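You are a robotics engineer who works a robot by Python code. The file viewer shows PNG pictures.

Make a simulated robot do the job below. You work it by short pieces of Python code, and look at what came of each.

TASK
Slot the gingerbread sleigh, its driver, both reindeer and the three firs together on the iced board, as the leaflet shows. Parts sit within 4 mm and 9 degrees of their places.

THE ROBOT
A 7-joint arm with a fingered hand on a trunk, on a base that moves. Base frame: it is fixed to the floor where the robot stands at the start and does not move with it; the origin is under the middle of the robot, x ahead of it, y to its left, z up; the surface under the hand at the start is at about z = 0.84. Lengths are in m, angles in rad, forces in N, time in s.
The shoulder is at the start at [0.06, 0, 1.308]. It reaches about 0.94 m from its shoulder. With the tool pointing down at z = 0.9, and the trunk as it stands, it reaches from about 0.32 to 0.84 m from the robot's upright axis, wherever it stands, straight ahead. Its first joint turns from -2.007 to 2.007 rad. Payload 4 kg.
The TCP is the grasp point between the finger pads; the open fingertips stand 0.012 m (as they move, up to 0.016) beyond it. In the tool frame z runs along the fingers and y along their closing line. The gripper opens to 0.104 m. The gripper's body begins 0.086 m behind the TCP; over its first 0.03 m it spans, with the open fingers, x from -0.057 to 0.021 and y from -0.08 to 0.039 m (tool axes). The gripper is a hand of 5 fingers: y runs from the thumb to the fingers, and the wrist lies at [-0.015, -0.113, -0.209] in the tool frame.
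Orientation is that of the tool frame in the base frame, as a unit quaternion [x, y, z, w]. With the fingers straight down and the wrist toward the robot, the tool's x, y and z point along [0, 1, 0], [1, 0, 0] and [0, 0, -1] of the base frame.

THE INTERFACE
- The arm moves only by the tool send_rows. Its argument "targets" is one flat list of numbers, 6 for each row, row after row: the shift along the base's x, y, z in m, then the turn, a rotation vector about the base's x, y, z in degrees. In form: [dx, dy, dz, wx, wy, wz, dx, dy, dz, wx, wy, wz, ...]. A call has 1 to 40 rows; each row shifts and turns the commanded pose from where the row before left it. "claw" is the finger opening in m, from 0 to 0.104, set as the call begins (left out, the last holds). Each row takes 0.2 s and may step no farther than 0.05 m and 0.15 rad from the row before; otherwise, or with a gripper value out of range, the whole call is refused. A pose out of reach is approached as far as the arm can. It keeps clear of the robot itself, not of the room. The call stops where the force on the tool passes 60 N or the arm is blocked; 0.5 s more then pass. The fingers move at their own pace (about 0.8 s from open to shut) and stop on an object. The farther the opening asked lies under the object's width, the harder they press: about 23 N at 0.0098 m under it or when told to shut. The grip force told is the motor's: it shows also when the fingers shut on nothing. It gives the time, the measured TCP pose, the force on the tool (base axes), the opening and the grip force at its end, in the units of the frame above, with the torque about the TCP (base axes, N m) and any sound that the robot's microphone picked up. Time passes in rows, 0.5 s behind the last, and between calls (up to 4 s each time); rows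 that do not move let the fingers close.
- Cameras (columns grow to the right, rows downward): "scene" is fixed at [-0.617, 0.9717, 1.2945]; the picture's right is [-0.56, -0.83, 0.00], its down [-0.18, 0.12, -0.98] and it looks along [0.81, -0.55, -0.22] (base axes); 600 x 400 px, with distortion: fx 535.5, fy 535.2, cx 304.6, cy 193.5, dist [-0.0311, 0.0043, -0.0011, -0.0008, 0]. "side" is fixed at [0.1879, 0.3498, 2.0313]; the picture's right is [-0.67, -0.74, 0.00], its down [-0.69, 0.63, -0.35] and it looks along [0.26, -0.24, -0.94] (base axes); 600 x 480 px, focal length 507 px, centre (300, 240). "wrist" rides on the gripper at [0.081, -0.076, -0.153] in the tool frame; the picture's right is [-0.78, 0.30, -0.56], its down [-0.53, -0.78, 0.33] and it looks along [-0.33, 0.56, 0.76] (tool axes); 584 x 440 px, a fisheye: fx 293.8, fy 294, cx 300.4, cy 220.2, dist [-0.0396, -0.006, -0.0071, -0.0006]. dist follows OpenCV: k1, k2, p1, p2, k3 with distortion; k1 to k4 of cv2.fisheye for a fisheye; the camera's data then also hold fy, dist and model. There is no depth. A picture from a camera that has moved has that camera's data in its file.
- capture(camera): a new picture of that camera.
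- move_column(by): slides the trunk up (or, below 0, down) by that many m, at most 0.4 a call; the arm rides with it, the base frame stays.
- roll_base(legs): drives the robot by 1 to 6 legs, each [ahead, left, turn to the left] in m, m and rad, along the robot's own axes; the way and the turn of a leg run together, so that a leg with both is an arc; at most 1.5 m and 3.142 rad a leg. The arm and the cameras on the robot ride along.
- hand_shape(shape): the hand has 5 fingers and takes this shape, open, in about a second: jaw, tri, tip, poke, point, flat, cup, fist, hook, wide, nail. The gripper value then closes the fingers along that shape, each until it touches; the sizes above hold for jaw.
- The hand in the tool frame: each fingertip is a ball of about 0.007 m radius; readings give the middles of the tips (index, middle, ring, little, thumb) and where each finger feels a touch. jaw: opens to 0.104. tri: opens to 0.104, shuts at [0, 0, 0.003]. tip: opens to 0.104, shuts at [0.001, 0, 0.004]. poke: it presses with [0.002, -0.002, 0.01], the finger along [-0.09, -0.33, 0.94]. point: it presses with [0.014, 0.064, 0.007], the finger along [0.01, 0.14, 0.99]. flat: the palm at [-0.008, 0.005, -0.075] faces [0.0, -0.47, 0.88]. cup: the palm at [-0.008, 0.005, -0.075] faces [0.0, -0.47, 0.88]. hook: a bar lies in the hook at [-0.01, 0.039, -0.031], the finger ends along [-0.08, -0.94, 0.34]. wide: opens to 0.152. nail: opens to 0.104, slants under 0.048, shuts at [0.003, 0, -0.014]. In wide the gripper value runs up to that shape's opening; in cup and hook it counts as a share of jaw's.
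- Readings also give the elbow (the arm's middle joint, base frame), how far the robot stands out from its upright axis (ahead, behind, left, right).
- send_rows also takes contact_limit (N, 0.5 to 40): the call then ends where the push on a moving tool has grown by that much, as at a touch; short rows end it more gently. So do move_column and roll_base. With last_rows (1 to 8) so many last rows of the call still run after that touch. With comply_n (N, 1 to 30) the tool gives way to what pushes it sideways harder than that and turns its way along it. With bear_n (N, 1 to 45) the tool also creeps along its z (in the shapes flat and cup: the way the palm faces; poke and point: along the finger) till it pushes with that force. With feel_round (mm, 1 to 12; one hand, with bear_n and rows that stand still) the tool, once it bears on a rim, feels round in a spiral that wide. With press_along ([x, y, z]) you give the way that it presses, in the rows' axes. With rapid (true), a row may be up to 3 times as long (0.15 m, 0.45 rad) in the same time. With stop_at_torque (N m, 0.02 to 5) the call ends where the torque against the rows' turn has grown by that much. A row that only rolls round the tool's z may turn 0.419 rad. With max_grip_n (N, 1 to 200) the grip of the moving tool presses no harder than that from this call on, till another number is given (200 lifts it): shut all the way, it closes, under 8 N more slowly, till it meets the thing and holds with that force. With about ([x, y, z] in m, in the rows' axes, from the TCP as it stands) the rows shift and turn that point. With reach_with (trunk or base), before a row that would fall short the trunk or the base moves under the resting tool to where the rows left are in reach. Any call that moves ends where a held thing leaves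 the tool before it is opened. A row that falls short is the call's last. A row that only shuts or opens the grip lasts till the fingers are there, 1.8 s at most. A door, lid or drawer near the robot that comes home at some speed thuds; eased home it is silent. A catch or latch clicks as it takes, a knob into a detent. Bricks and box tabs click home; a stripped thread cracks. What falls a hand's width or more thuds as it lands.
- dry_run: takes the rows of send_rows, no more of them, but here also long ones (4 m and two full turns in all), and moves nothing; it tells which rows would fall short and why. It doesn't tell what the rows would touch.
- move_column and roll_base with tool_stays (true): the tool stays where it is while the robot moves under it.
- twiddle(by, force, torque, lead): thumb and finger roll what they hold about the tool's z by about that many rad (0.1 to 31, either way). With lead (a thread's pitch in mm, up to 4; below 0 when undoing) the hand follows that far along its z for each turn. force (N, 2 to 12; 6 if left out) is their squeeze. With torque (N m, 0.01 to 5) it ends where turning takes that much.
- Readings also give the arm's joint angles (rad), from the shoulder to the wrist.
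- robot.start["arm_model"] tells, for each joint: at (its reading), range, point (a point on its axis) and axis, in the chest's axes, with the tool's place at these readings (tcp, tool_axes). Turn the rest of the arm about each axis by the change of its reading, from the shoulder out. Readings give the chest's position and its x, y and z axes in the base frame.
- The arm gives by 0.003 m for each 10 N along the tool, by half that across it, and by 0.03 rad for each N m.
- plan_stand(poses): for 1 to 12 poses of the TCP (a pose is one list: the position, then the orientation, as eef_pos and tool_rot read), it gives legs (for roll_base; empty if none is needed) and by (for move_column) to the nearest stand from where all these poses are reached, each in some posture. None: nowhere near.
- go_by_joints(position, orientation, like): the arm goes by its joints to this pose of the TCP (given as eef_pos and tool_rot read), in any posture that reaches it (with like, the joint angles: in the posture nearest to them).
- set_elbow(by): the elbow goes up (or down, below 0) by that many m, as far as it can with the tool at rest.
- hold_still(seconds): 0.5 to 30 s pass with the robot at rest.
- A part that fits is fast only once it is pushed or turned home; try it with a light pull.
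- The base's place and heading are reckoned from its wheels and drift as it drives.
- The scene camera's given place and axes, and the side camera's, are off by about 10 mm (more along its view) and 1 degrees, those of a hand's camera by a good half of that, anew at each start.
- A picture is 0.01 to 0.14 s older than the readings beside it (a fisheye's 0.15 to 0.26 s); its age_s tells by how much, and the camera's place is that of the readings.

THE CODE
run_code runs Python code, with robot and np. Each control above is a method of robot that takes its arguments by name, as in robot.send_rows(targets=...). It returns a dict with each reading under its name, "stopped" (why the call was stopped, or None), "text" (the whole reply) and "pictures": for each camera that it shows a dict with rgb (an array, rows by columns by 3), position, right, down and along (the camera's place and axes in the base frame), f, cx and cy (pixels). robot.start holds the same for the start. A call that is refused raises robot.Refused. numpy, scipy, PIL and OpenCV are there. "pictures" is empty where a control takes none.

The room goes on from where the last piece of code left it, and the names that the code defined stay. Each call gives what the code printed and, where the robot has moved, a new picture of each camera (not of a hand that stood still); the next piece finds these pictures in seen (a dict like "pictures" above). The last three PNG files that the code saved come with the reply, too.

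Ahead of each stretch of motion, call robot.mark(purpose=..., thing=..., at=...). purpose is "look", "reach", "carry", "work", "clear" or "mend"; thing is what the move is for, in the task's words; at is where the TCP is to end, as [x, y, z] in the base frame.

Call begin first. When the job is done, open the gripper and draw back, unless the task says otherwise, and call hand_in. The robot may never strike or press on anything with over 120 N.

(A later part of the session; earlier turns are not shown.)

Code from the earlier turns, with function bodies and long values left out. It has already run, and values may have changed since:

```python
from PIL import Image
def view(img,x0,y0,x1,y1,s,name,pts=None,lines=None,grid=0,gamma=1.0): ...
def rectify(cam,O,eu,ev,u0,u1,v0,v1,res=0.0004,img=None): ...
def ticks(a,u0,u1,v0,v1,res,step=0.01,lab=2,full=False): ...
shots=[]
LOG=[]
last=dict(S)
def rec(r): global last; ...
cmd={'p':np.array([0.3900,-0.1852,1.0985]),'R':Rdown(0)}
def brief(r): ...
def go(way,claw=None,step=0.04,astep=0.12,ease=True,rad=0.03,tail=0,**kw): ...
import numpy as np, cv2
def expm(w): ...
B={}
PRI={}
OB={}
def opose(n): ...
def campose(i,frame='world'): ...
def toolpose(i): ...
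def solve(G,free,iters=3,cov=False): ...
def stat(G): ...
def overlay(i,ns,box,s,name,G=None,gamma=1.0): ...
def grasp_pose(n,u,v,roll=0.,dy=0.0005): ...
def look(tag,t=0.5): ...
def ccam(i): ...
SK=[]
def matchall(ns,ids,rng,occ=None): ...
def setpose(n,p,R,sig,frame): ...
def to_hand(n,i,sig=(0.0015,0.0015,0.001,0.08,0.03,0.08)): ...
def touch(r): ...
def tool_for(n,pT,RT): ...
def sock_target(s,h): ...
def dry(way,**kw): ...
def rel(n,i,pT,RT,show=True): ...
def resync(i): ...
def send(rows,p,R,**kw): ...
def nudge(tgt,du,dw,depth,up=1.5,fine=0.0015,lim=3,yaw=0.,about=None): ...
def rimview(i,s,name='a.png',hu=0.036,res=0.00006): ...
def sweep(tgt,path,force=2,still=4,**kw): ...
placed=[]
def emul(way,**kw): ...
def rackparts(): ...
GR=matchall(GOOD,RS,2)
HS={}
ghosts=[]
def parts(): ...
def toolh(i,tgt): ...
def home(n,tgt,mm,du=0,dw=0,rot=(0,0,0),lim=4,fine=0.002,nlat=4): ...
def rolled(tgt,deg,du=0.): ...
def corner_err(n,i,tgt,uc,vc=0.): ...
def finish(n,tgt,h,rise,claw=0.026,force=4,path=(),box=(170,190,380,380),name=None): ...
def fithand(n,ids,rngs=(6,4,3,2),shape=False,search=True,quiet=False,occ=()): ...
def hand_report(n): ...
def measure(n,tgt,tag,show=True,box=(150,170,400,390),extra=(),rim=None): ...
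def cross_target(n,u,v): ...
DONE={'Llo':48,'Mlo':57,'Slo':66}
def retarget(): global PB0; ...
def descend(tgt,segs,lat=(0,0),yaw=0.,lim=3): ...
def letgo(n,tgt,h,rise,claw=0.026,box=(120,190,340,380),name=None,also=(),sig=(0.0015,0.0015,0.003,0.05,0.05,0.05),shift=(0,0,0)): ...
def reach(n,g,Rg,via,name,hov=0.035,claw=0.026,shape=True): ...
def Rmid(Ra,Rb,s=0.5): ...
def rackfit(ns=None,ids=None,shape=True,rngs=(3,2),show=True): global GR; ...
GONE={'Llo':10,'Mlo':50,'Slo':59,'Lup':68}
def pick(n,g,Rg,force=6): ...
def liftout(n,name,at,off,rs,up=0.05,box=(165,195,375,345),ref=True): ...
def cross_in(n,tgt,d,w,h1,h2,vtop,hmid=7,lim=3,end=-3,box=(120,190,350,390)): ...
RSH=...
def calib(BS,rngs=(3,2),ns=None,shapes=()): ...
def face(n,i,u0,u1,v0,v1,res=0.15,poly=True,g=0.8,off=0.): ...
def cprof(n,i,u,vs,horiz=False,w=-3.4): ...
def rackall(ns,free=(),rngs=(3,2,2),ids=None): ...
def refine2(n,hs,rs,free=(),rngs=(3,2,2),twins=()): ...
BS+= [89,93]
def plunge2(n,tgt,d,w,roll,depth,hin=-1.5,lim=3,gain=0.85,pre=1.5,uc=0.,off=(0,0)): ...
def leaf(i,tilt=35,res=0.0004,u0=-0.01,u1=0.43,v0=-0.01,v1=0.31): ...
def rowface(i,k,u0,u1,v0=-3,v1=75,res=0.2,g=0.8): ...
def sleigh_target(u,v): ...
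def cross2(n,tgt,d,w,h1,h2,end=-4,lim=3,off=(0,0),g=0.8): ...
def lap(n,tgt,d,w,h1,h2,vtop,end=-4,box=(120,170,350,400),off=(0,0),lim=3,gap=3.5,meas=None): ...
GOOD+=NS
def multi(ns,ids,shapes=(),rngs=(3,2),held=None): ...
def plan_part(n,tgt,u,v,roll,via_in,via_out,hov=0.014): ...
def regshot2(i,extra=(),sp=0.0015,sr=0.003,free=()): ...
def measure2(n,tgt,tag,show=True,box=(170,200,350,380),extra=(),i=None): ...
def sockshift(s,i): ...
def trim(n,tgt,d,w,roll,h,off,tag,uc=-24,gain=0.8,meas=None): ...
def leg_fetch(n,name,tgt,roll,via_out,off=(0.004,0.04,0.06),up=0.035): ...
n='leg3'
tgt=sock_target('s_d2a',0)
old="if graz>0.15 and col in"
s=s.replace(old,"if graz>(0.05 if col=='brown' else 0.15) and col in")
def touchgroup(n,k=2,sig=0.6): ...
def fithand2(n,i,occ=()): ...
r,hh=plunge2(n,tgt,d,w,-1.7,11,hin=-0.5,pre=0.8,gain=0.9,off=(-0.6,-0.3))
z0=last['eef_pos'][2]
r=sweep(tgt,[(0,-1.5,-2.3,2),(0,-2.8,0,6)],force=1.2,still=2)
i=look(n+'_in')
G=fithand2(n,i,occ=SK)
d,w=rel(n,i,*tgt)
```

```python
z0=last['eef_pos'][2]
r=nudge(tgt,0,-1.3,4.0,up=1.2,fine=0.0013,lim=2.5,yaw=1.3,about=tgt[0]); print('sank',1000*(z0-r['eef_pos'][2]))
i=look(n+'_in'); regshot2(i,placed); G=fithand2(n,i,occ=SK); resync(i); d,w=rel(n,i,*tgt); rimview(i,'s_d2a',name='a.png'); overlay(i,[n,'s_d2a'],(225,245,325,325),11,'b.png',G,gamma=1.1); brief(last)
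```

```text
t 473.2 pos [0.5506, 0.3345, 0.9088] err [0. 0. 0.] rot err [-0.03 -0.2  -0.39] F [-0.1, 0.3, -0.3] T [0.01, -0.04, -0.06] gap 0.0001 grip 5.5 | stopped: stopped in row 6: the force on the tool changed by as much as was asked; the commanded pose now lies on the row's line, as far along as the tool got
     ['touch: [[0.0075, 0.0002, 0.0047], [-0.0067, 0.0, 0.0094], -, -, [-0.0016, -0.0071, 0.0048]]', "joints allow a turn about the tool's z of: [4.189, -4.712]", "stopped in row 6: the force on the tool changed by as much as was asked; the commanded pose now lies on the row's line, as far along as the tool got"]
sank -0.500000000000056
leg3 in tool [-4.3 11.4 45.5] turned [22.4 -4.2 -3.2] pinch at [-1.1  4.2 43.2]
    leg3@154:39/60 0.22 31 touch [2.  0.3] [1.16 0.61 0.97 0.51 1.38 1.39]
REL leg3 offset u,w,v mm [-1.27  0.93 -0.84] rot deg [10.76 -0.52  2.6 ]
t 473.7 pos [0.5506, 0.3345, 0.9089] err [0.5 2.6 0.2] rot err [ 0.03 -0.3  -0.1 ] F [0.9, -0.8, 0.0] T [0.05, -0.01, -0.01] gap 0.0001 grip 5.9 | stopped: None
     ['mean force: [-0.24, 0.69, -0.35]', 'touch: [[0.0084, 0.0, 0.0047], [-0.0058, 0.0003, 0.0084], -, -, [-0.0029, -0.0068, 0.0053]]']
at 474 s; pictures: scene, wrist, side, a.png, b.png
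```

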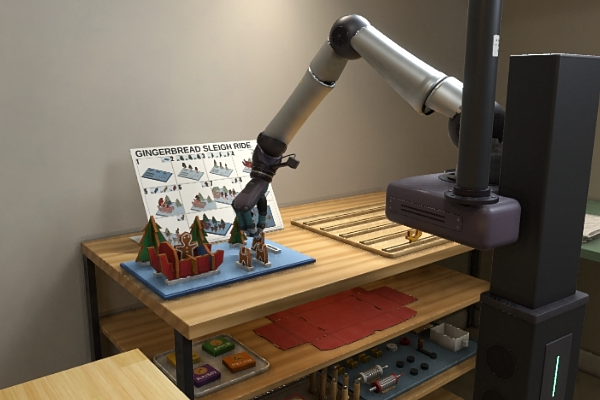

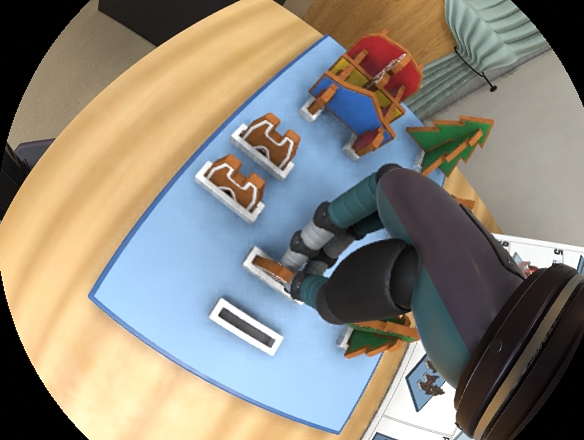

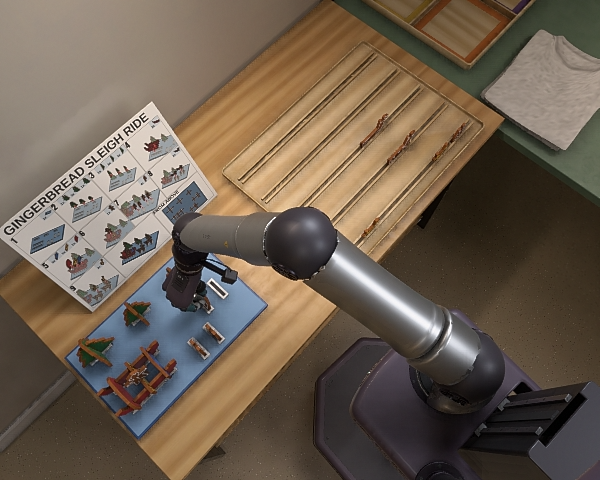

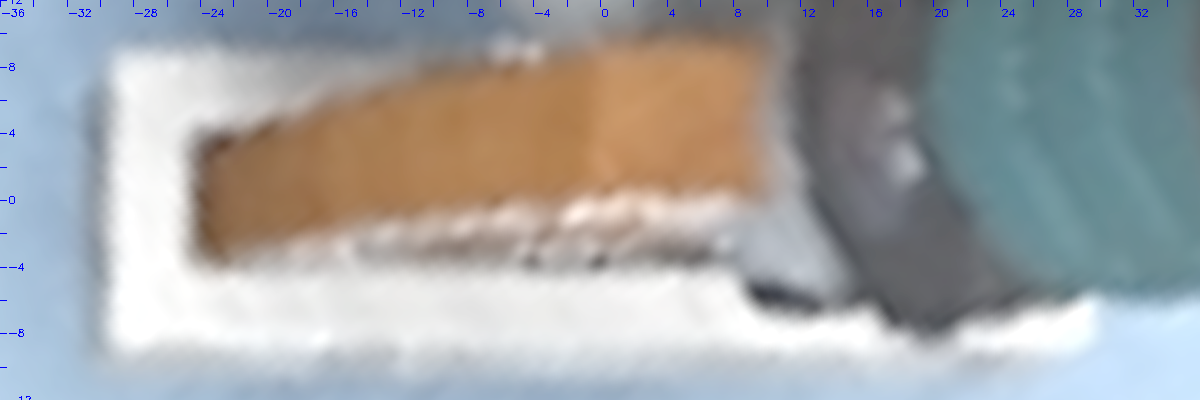

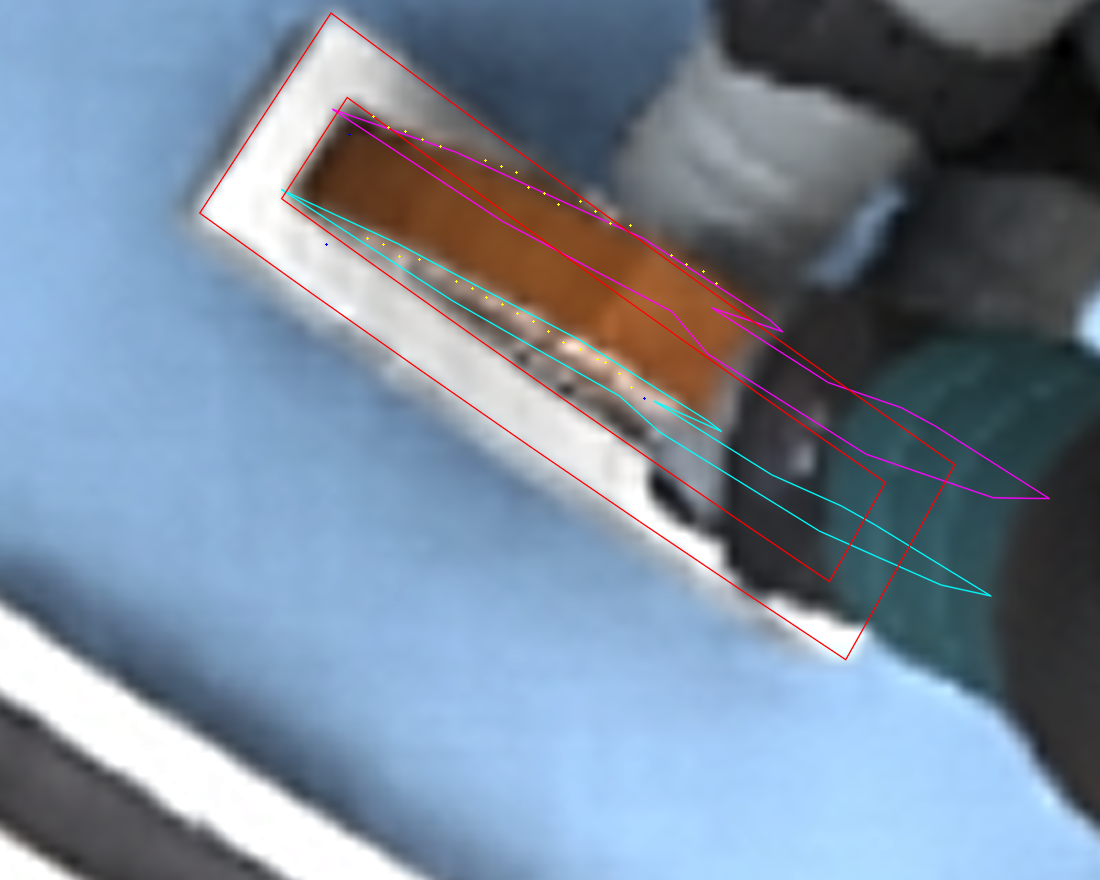

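```python
p,R=opose('s_d2a')
for i_ in(152,153,154):
    c=(campose(i_)[0]-p)@R*1000; a_,A_=toolpose(i_); ft=np.array(shots[i_]['read']['fingertips']); print(i_,'cam',c.round(1),'tool',((a_-p)@R*1000).round(1),'tips',(((ft[[0,1,4]]@A_.T+a_)-p)@R*1000).round(1).tolist(),(ft[[0,1,4]]*1000).round(1).tolist())
ims=[rimview(i_,'s_d2a',name=None,res=0.00006) for i_ in(152,153,154)]
def rim2(i,s,g=1.3,hu=0.034,hw=0.016,res=0.00006):
    p,R=opose(s); a=rectify(ccam(i),p,R[:,0],R[:,1],-hu,hu,-0.010,hw,res); a=(255*(a/255.)**g).astype(np.uint8); return ticks(a,-hu,hu,-0.010,hw,res,0.002,2)
Image.fromarray(np.vstack([rim2(i_,'s_d2a') for i_ in(152,153,154)])).save('a.png')
r=robot.capture(camera='scene'); view(r['pictures']['scene']['rgb'],225,195,295,275,12,'b.png')
r=robot.capture(camera='side'); view(r['pictures']['side']['rgb'],165,260,245,340,12,'c.png');
```

```text
152 cam [-67.6 -51.5 214.6] tool [-2.2  3.7 46.1] tips [[-11.1, 7.4, 41.7], [6.8, 8.3, 42.1], [-2.1, -1.4, 43.9]] [[8.2, 5.5, 3.9], [-9.6, 4.2, 2.8], [0.4, -4.6, 3.2]]
153 cam [-69.7 -53.6 214.6] tool [-2.7 -0.9 46. ] tips [[-11.5, 3.1, 41.6], [5.8, 3.0, 40.5], [-2.7, -6.4, 45.4]] [[8.2, 5.5, 3.9], [-9.1, 4.1, 4.3], [0.4, -5.3, 1.6]]
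154 cam [-68.3 -55.5 215. ] tool [-2.6 -1.7 46.2] tips [[-10.8, 1.6, 42.1], [6.2, 1.5, 41.1], [-2.1, -8.0, 44.3]] [[7.6, 4.9, 3.6], [-9.4, 3.2, 4.0], [-0.1, -5.8, 3.0]]
at 474 s; pictures: a.png, b.png, c.png
```

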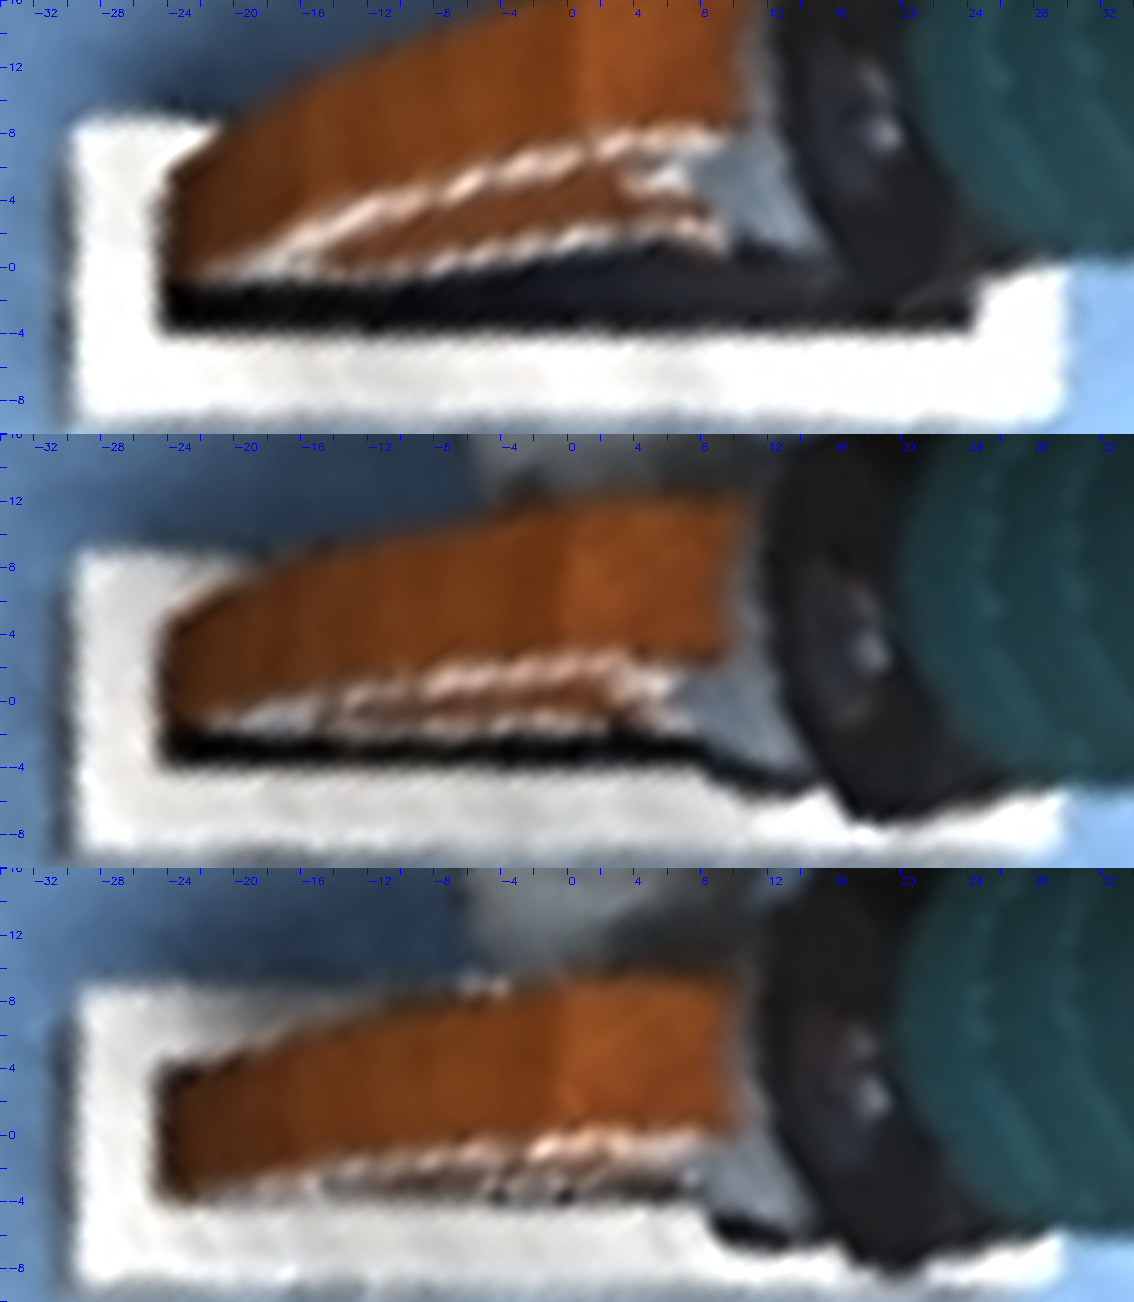

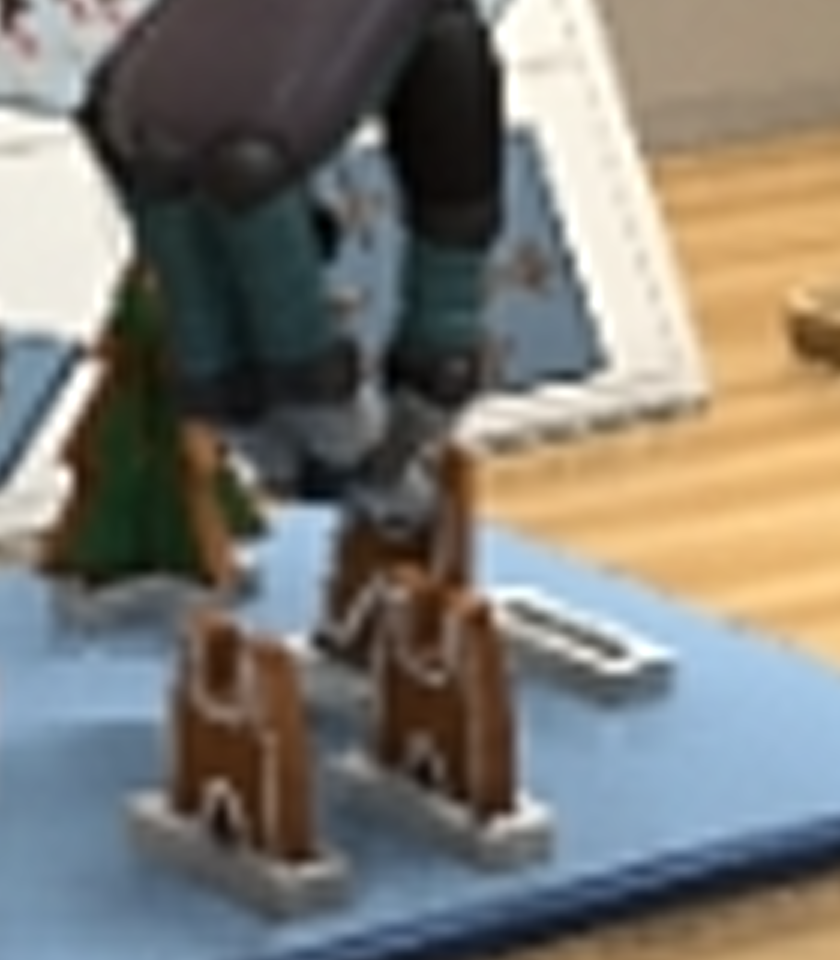

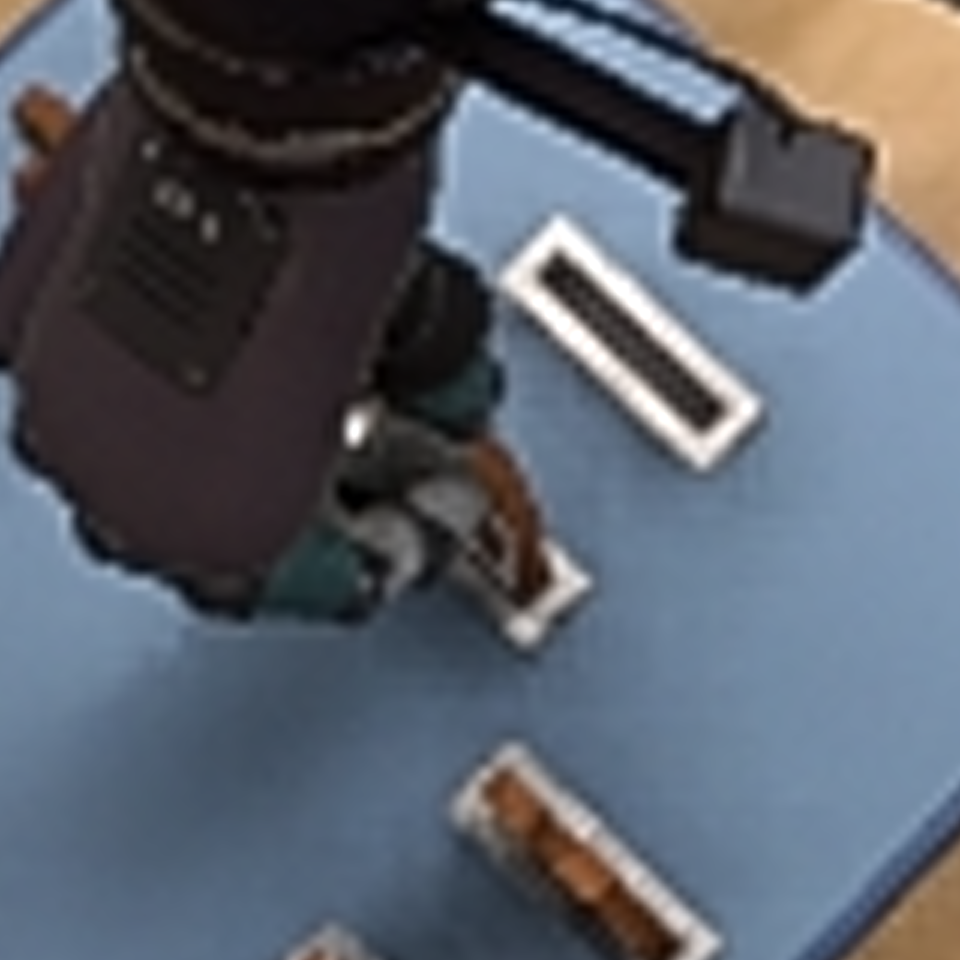

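```python
def tips_rel(i,tgt):
    a_,A_=toolpose(i); ft=np.array(shots[i]['read']['fingertips']); return ((ft[[0,1,4]]@A_.T+a_)-tgt[0])@tgt[1]*1000
z0=last['eef_pos'][2]
r=sweep(tgt,[(0,2.2,0.7,6)],force=1.5,still=3); print('sank',1000*(z0-r['eef_pos'][2]))
i=look(n+'_in'); regshot2(i,placed); G=fithand2(n,i,occ=SK); resync(i); d,w=rel(n,i,*tgt); Image.fromarray(rim2(i,'s_d2a')).save('a.png'); print(tips_rel(i,tgt).round(1)); brief(last)
```

```text
t 475.7 pos [0.5512, 0.3352, 0.9034] err [0. 0. 0.] rot err [ 0.05 -0.33  0.02] F [-0.4, 0.2, -0.5] T [-0.02, 0.03, -0.02] gap 0.0001 grip 5.9 | stopped: None
     ['mean force: [-0.07, -0.2, -0.09]', 'touch: [[0.0079, 0.0004, 0.0049], [-0.0068, -0.0013, 0.007], -, -, [-0.0031, -0.0067, 0.0058]]', "joints allow a turn about the tool's z of: [4.189, -4.712]"]
sank 5.50000000000006
leg3 in tool [-4.5  9.8 45.9] turned [20.4 -3.6 -4.2] pinch at [-1.7  4.3 43.2]
    leg3@155:37/52 0.13 35 touch [ 1.5 -0.3] [1.13 0.65 0.96 0.57 1.32 1.49]
REL leg3 offset u,w,v mm [-0.69  1.46 -5.35] rot deg [ 8.83 -0.2   2.33]
[[-10.7   3.5  37.8]
 [  6.4   3.1  37.9]
 [ -1.8  -5.9  39.9]]
t 476.2 pos [0.5511, 0.3353, 0.9032] err [ 1.   1.3 -1.1] rot err [-0.05 -0.25 -0.09] F [-0.2, -0.4, 0.7] T [-0.01, 0.0, -0.02] gap 0.0001 grip 6.5 | stopped: None
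     ['mean force: [0.3, -0.17, 0.08]', 'touch: [[0.008, -0.0007, 0.0045], [-0.0057, -0.0011, 0.0076], -, -, [-0.0031, -0.0067, 0.0069]]']
at 476 s; pictures: scene, wrist, side, a.png
```

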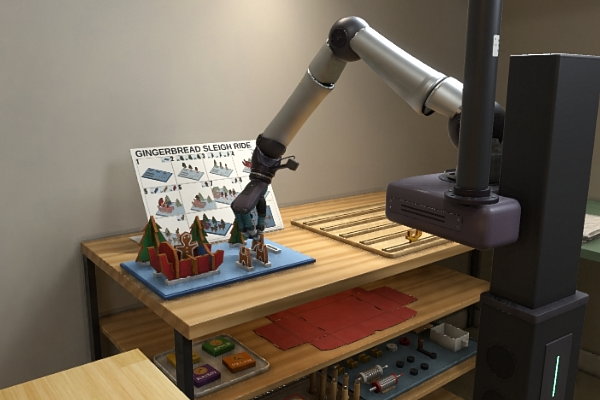

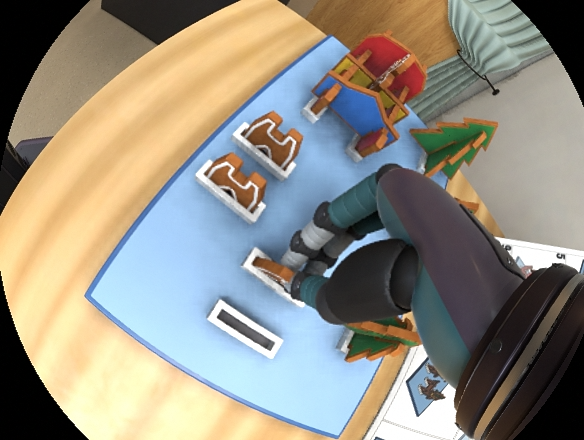

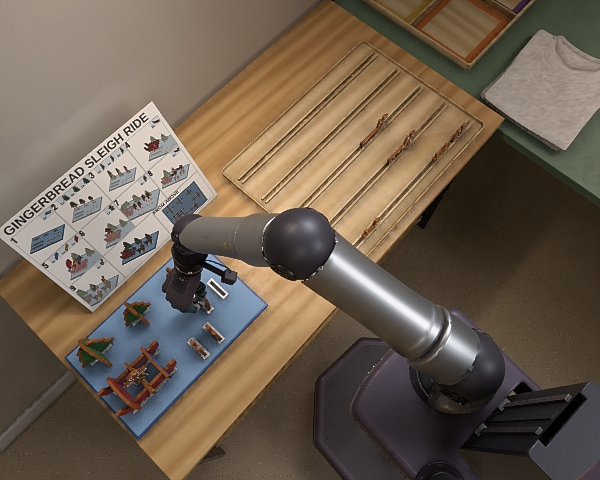

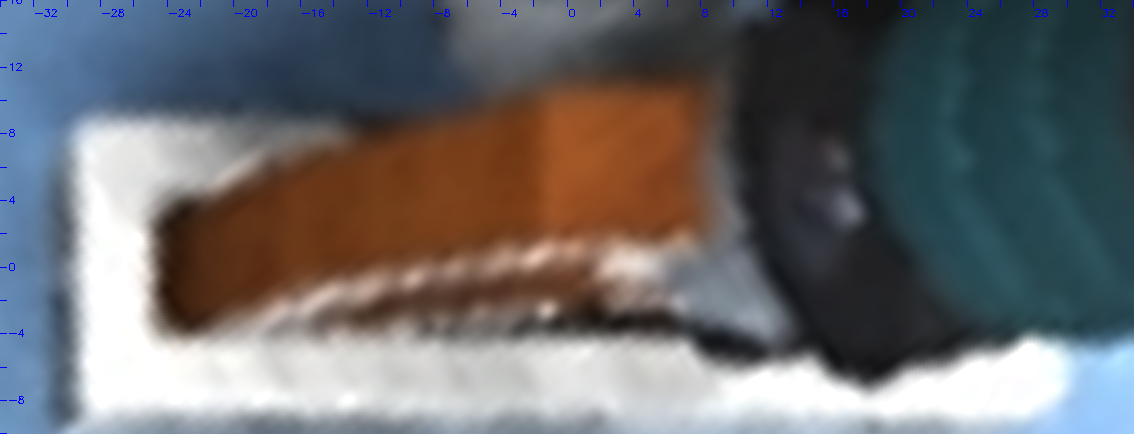

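```python
z0=last['eef_pos'][2]
r=home(n,tgt,7,du=0.8,dw=4.6,lim=3.5,fine=0.0012,nlat=4); print('down',1000*(z0-r['eef_pos'][2]))
```

```text
t 478.3 pos [0.5519, 0.3396, 0.8989] err [0. 0. 0.] rot err [ 0.06 -0.24 -0.09] F [-0.9, -1.2, 1.1] T [-0.07, 0.01, -0.04] gap 0.0001 grip 6.1 | stopped: stopped in row 6: the force on the tool changed by as much as was asked; the commanded pose now lies on the row's line, as far along as the tool got
     ['touch: [[0.0081, -0.001, 0.0054], [-0.0074, -0.002, 0.0049], -, -, [-0.0036, -0.007, 0.0066]]', "joints allow a turn about the tool's z of: [4.189, -4.712]", "stopped in row 6: the force on the tool changed by as much as was asked; the commanded pose now lies on the row's line, as far along as the tool got"]
down 4.2999999999999705
at 478 s; pictures: scene, wrist, side
```

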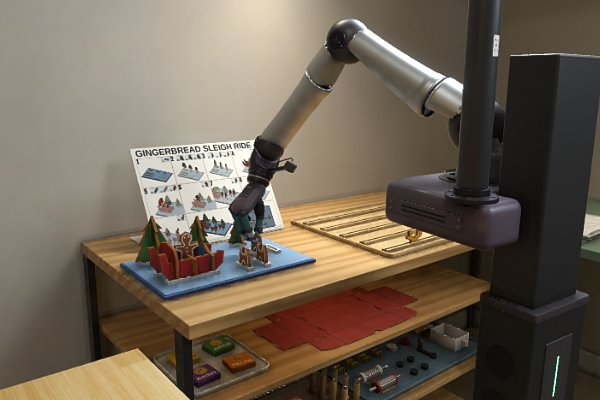

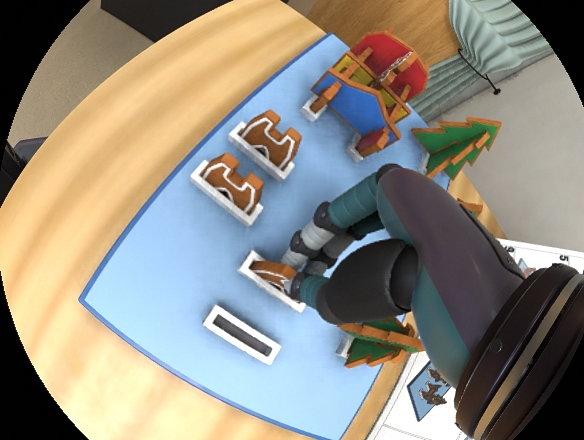

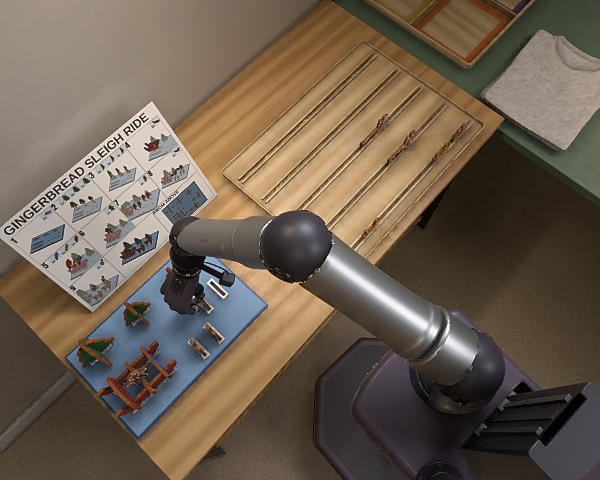

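```python
i=finish(n,tgt,-8.2,0.042,claw=0.026,force=3,box=(180,190,360,370),name='reindeer legs (3 of 4)'); DONE[n]=i; BS.append(i)
```

```text
t 479.0 pos [0.5518, 0.34, 0.8988] err [0. 0. 0.] rot err [-0.05 -0.25 -0.09] F [0.0, -0.8, 3.5] T [-0.1, 0.01, -0.03] gap 0.0001 grip 5.7 | stopped: None
     ['mean force: [0.05, -0.81, 1.69]', 'touch: [[0.0079, -0.0002, 0.0037], [-0.0084, -0.0022, 0.005], -, -, [-0.0031, -0.007, 0.0056]]', "joints allow a turn about the tool's z of: [4.189, -4.712]"]
   sank 0.1
t 481.3 pos [0.5523, 0.3401, 0.8989] err [0.5 0.1 0.1] rot err [ 0.06 -0.24 -0.09] F [0.1, 0.2, 0.6] T [-0.02, 0.02, -0.01] gap 0.0301 grip 0.1 | stopped: None
     ['mean force: [-0.3, 0.68, -0.39]', "joints allow a turn about the tool's z of: [4.189, -4.712]"]
t 482.5 pos [0.5509, 0.3398, 0.9383] err [-0.9 -0.2 -2.5] rot err [ 0.06 -0.24 -0.09] F [-0.6, -0.4, 0.2] T [0.02, -0.04, 0.01] gap 0.0284 grip 0.0 | stopped: None
     ["joints allow a turn about the tool's z of: [1.745, -4.712]"]
PLACED leg3 offset [0.42 0.04 0.03] rot [-0.05  0.05 -0.16]
     leg3@156:58/67 0.14
at 483 s; pictures: scene, wrist, side, a.png
```

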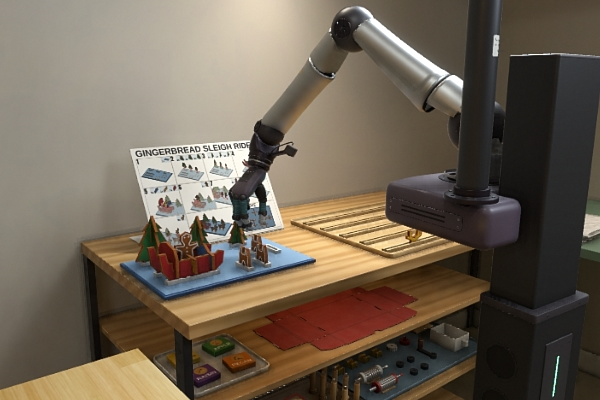

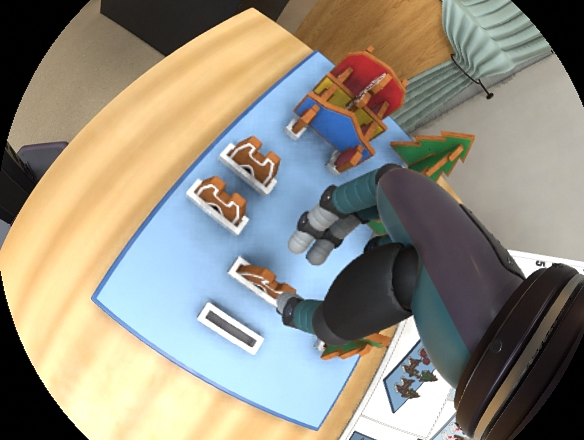

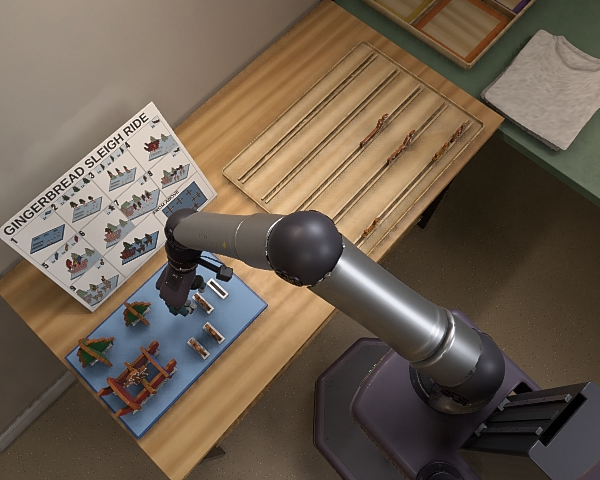

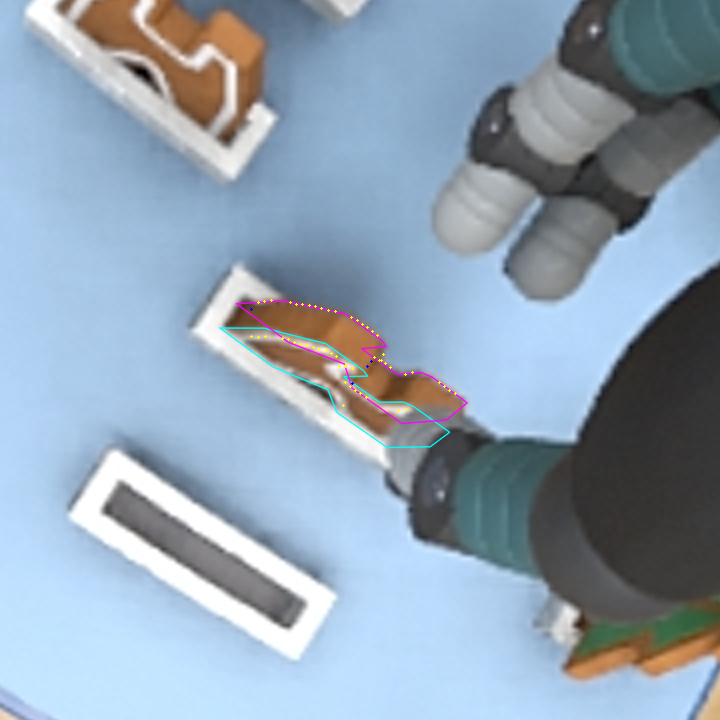

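```python
n='leg4'; tgt=sock_target('s_d2b',0)
g,Rg,via,a,A,ok=plan_part(n,tgt,0,43,0,[((0.545,0.27,0.955),0.06),((0.48,-0.12,0.975),0.75)],[((0.47,-0.2,0.98),0.2),((0.52,0.08,0.975),0.7)])
if ok: i=reach(n,g,Rg,via,'reindeer legs (4 of 4)',shape=False); print(i); PERR=np.array(LOG[-2]['eef_pos'])-(g+[0,0,0.035])
```

```text
emul end [ 1.01  1.39 -0.38  0.73 -1.98 -1.07  1.38] lo [-0.4  0.7 -0.4  0.7 -2.5 -1.1  0.9] hi [ 1.   1.4 -0.   1.9 -2.  -0.7  1.4]
dry: every row is in reach
emul end [-0.1   1.03  0.08  1.48 -2.27 -0.82  0.95] lo [-0.4  0.7 -0.4  0.8 -2.5 -1.1  0.9] hi [ 1.   1.4  0.1  1.9 -2.  -0.7  1.4]
dry: every row is in reach
emul end [ 1.01  1.39 -0.38  0.73 -1.98 -1.07  1.38] lo [-0.4  0.7 -0.4  0.7 -2.5 -1.1  0.9] hi [ 1.   1.4 -0.   1.9 -2.  -0.7  1.4]
dry: every row is in reach
t 488.7 pos [0.4587, -0.4652, 0.928] err [0.5 1.5 0.1] rot err [-0.32 -0.02  0.11] F [-0.1, -0.2, 0.6] T [0.0, 0.02, 0.02] gap 0.0284 grip 0.1 | stopped: None
     ["joints allow a turn about the tool's z of: [1.396, -0.349]"]
[0.993, 1.304, -0.374, 0.817, -1.991, -1.077, 1.375]
bodyA@157:169/194 0.10 bodyB@157:214/233 0.13 leg4@157:94/104 0.19 ant2@157:146/201 0.18 [ 0.1 -0.4 -0.6 -0.9  0.2  0.4]
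leg4 [ 0.4576 -0.4664  0.8459] [-0.29  0.08  0.01]
[[-0.0, 16.0], [9.1, -0.0], [23.9, -0.0], [21.5, 29.0], [14.8, 50.5], [6.0, 50.8], [4.3, 49.0], [4.5, 36.3]]
157
at 489 s; pictures: scene, wrist, side, a.png
```

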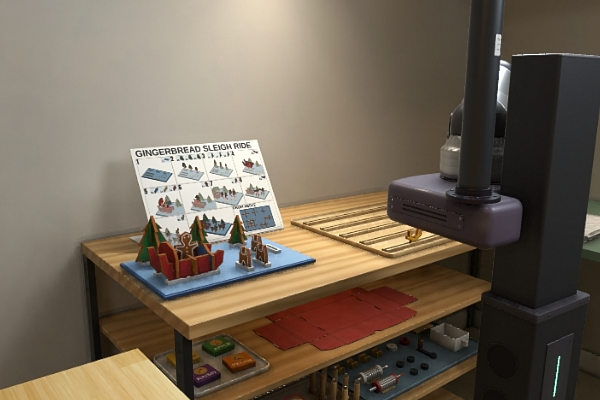

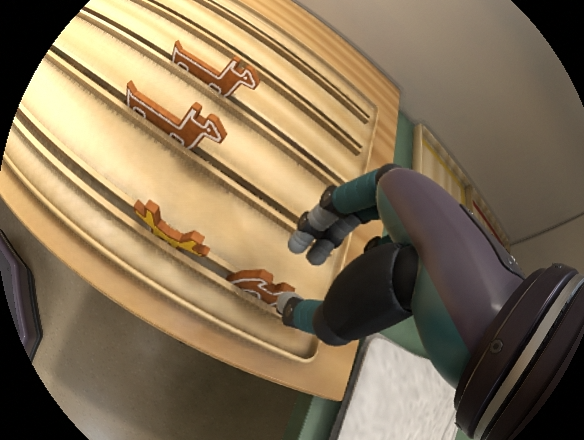

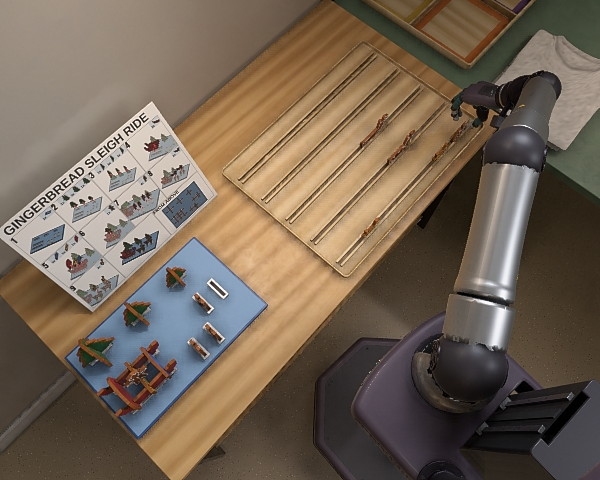

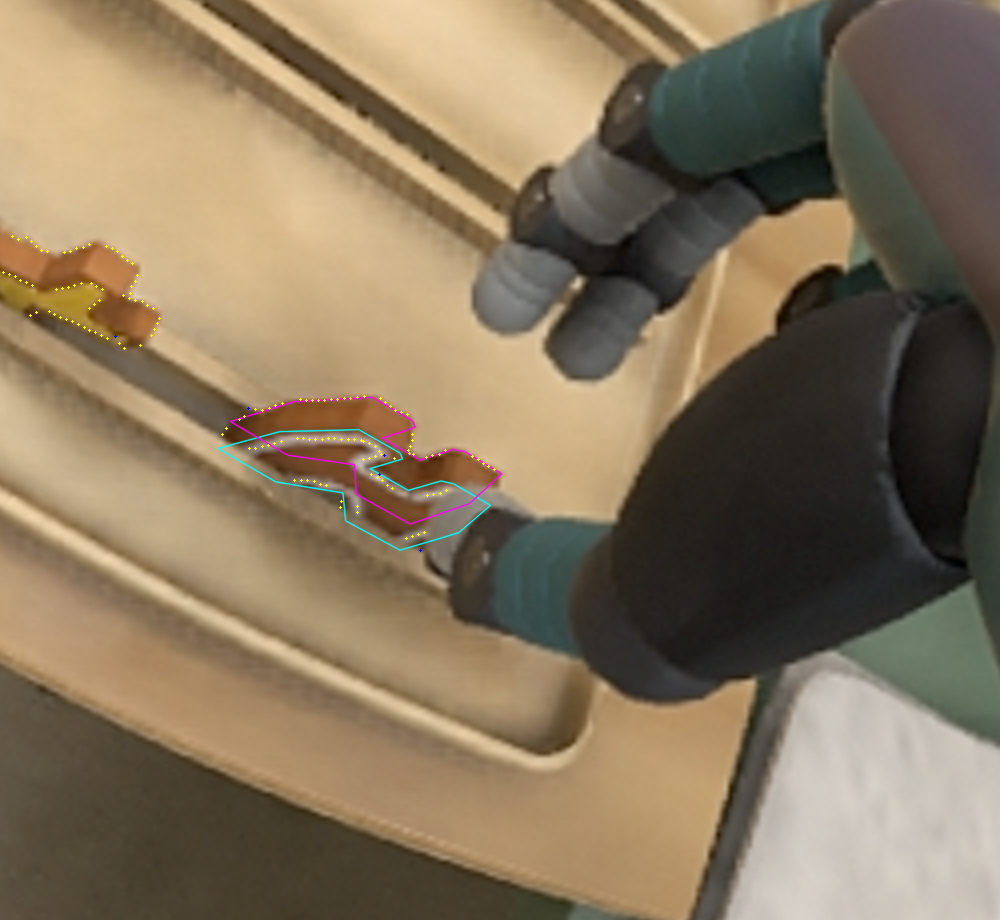

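```python
RSH.append(157)
def pick2(n,u,v,roll=0.,tol=(1.0,1.5),force=6,dy=0.0005):
    g,Rg=grasp_pose(n,u,v,roll=roll,dy=dy); r=go([(g+[0,0,0.012],Rg),(g,Rg)],step=0.016)
    if r['stopped']: return None
    i=look(n+'_at'); PRI['shot%d'%i]=(PRI['shot%d'%i][0],np.array([0.001]*3+[0.0015]*3))
    for rng in(4,2,2): G=matchall([m for m in rackparts() if m in GOOD],[i],rng); solve(G,['shot%d'%i],3)
    resync(i); e=(cmd['p']-g)@opose(n)[1]*1000; print('   at',e.round(1),stat([q for q in G if q['n']==n]))
    if abs(e[0])>tol[0] or abs(e[2])>tol[1] or abs(e[1])>2.5:
        sh=-0.8*(cmd['p']-g); send([list(sh)+[0,0,0]],cmd['p']+sh,cmd['R'])
    r=rec(robot.send_rows(targets=[0]*6,claw=0.0,max_grip_n=force)); brief(r)
    i=look(n+'_grip'); PRI['shot%d'%i]=(PRI['shot%d'%i][0],np.array([0.0008]*3+[0.0015]*3))
    for rng in(4,2): G=matchall([m for m in rackparts() if m in GOOD and m!=n],[i],rng); solve(G,['shot%d'%i],3)
    resync(i); OB[n+'_r']=dict(OB[n]); B['po:'+n+'_r']=B['po:'+n].copy(); PRI['po:'+n+'_r']=PRI['po:'+n]; ghosts.append(n+'_r'); GONE[n]=i
    to_hand(n,i); HS[n]=opose(n); hand_report(n); GR[:]=[q for q in GR if q['n']!=n]; print(touch(last)); return i
i=pick2(n,0.3,43)
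if i: i=liftout(n,'reindeer legs (4 of 4)',tgt[0]+[0,0,0.039],(0.004,0.035,0.085),None,up=0.065,box=(205,235,335,335),ref=False)
```

```text
t 490.5 pos [0.4599, -0.467, 0.8933] err [ 1.6 -0.3  0.4] rot err [-0.17  0.15 -0.37] F [0.3, 0.1, -0.2] T [0.02, 0.0, 0.0] gap 0.0284 grip 0.1 | stopped: None
     ["joints allow a turn about the tool's z of: [1.222, -0.349]"]
   at [ 0.7 -0.5  0.6] leg4@158:113/123 0.19
t 492.6 pos [0.4601, -0.467, 0.8933] err [ 2.2  0.4 -0.2] rot err [-0.18  0.04 -0.02] F [0.1, -0.5, 0.1] T [0.01, 0.0, 0.03] gap 0.003 grip 3.4 | stopped: None
     ['mean force: [0.08, 0.0, 0.05]', 'touch: [-, [-0.0092, -0.0008, 0.004], -, -, [0.0011, -0.0086, 0.001]]', "joints allow a turn about the tool's z of: [1.222, -0.349]"]
leg4 in tool [ 1.1 -0.4 47.7] turned [0. 0. 0.] pinch at [ 0.9 -0.2 43.7]
['touch: [-, [-0.0092, -0.0005, 0.0051], -, -, [0.0009, -0.0078, 0.002]]']
t 494.9 pos [0.4634, -0.4308, 0.9798] err [1.3 1.5 1.2] rot err [-0.14  0.07 -0.07] F [-0.7, 1.1, -1.3] T [-0.03, -0.03, -0.01] gap 0.0011 grip 5.0 | stopped: None
     ['touch: [[0.0094, 0.0001, 0.003], [-0.0074, -0.0018, 0.0044], -, -, [0.0007, -0.0077, 0.003]]', "joints allow a turn about the tool's z of: [1.396, -0.698]"]
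leg4 in tool [ 1.1 -3.7 48. ] turned [ 1.6  0.1 -7.3] pinch at [ 0.3  4.4 43.9]
    leg4@160:106/147 0.14
['touch: [[0.0088, 0.0, 0.0034], [-0.0071, -0.0022, 0.0043], -, -, [0.0, -0.0081, 0.0026]]']
at 495 s; pictures: scene, wrist, side, a.png
```

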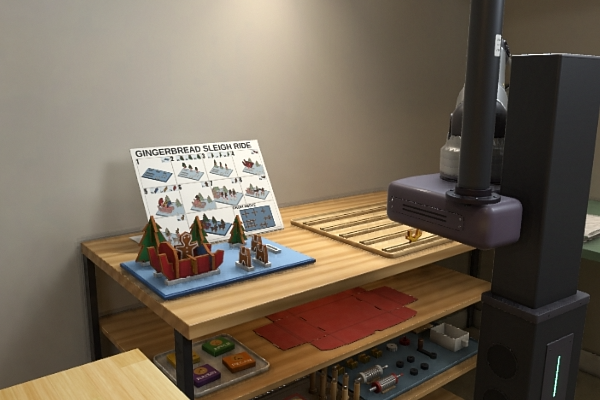

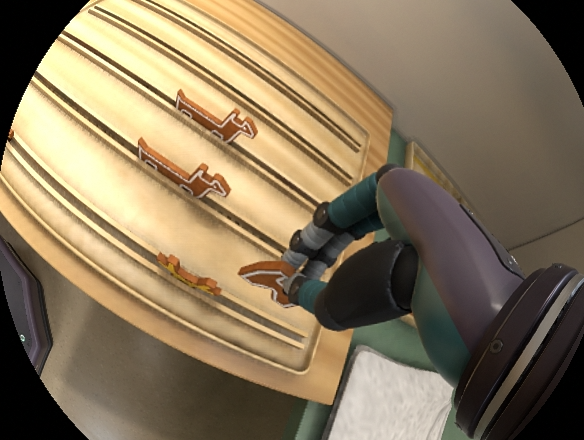

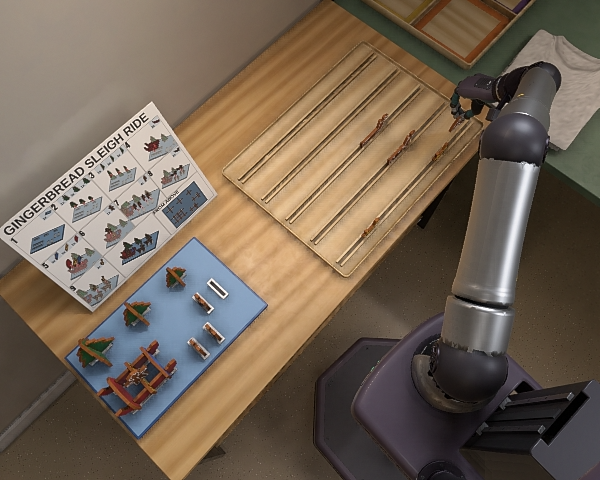

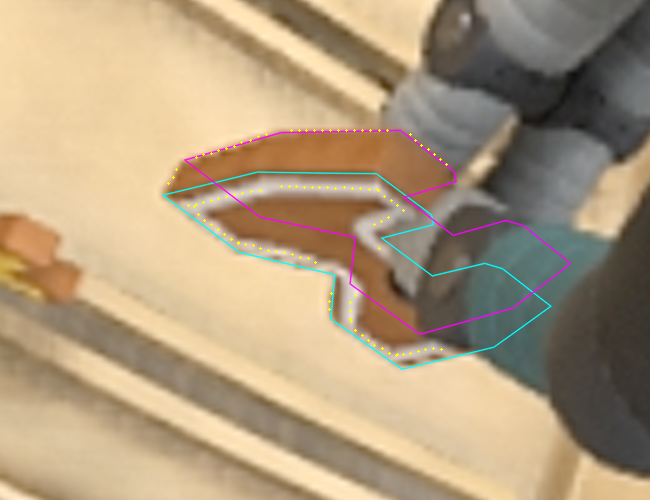

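```python
a,A=tool_for(n,tgt[0]+tgt[1]@np.array([-0.0005,-0.0005,0.012]),rolled(tgt,-2))
way=[(np.array([0.475,-0.2,0.98]),Rmid(cmd['R'],A,0.2)),(np.array([0.53,0.08,0.97]),Rmid(cmd['R'],A,0.75)),(a+[0.0,-0.06,0.028],A),(a+[0,0,0.018],A),(a,A)]
emul(way,rad=0.04)
if dry(way,rad=0.04):
    r=go(way,rad=0.04); print(r['joint angles'])
    i,d,w=measure2(n,tgt,n+'_hover',extra=placed); print(tips_rel(i,tgt).round(1))
```

```text
emul end [-0.13  0.97  0.07  1.48 -2.35 -0.85  0.94] lo [-0.1  0.7 -0.4  1.  -2.4 -1.1  0.8] hi [ 0.9  1.1  0.1  1.8 -2.  -0.9  1.4]
dry: every row is in reach
t 500.8 pos [0.5552, 0.2903, 0.9213] err [ 0.5  0.2 -1. ] rot err [ 0.21  0.43 -0.09] F [0.1, 0.9, 0.2] T [0.0, -0.03, 0.01] gap 0.0008 grip 6.0 | stopped: None
     ['touch: [[0.0097, -0.0003, 0.0039], [-0.0074, -0.002, 0.0041], -, -, [0.0011, -0.0084, 0.0019]]', "joints allow a turn about the tool's z of: [0.698, -4.538]"]
[-0.141, 0.983, 0.063, 1.478, -2.339, -0.852, 0.932]
leg4 in tool [ 0.  -1.8 48. ] turned [ 4.3 -0.2 -6.2] pinch at [-0.3  4.5 43.8]
    leg4@161:96/135 0.15
    board fit 1160 0.23 bloom 0.32 [ 0.5 -1.2 -0.1  1.2  2.9 -0.3] tool [-2.63  2.98 58.15]
REL leg4 offset u,w,v mm [-0.81  0.3  10.24] rot deg [ 3.05 -1.66  1.03]
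[[-11.9   6.6  54.8]
 [  4.8   6.6  54.4]
 [ -2.8  -5.2  55.8]]
at 501 s; pictures: scene, wrist, side, a.png
```

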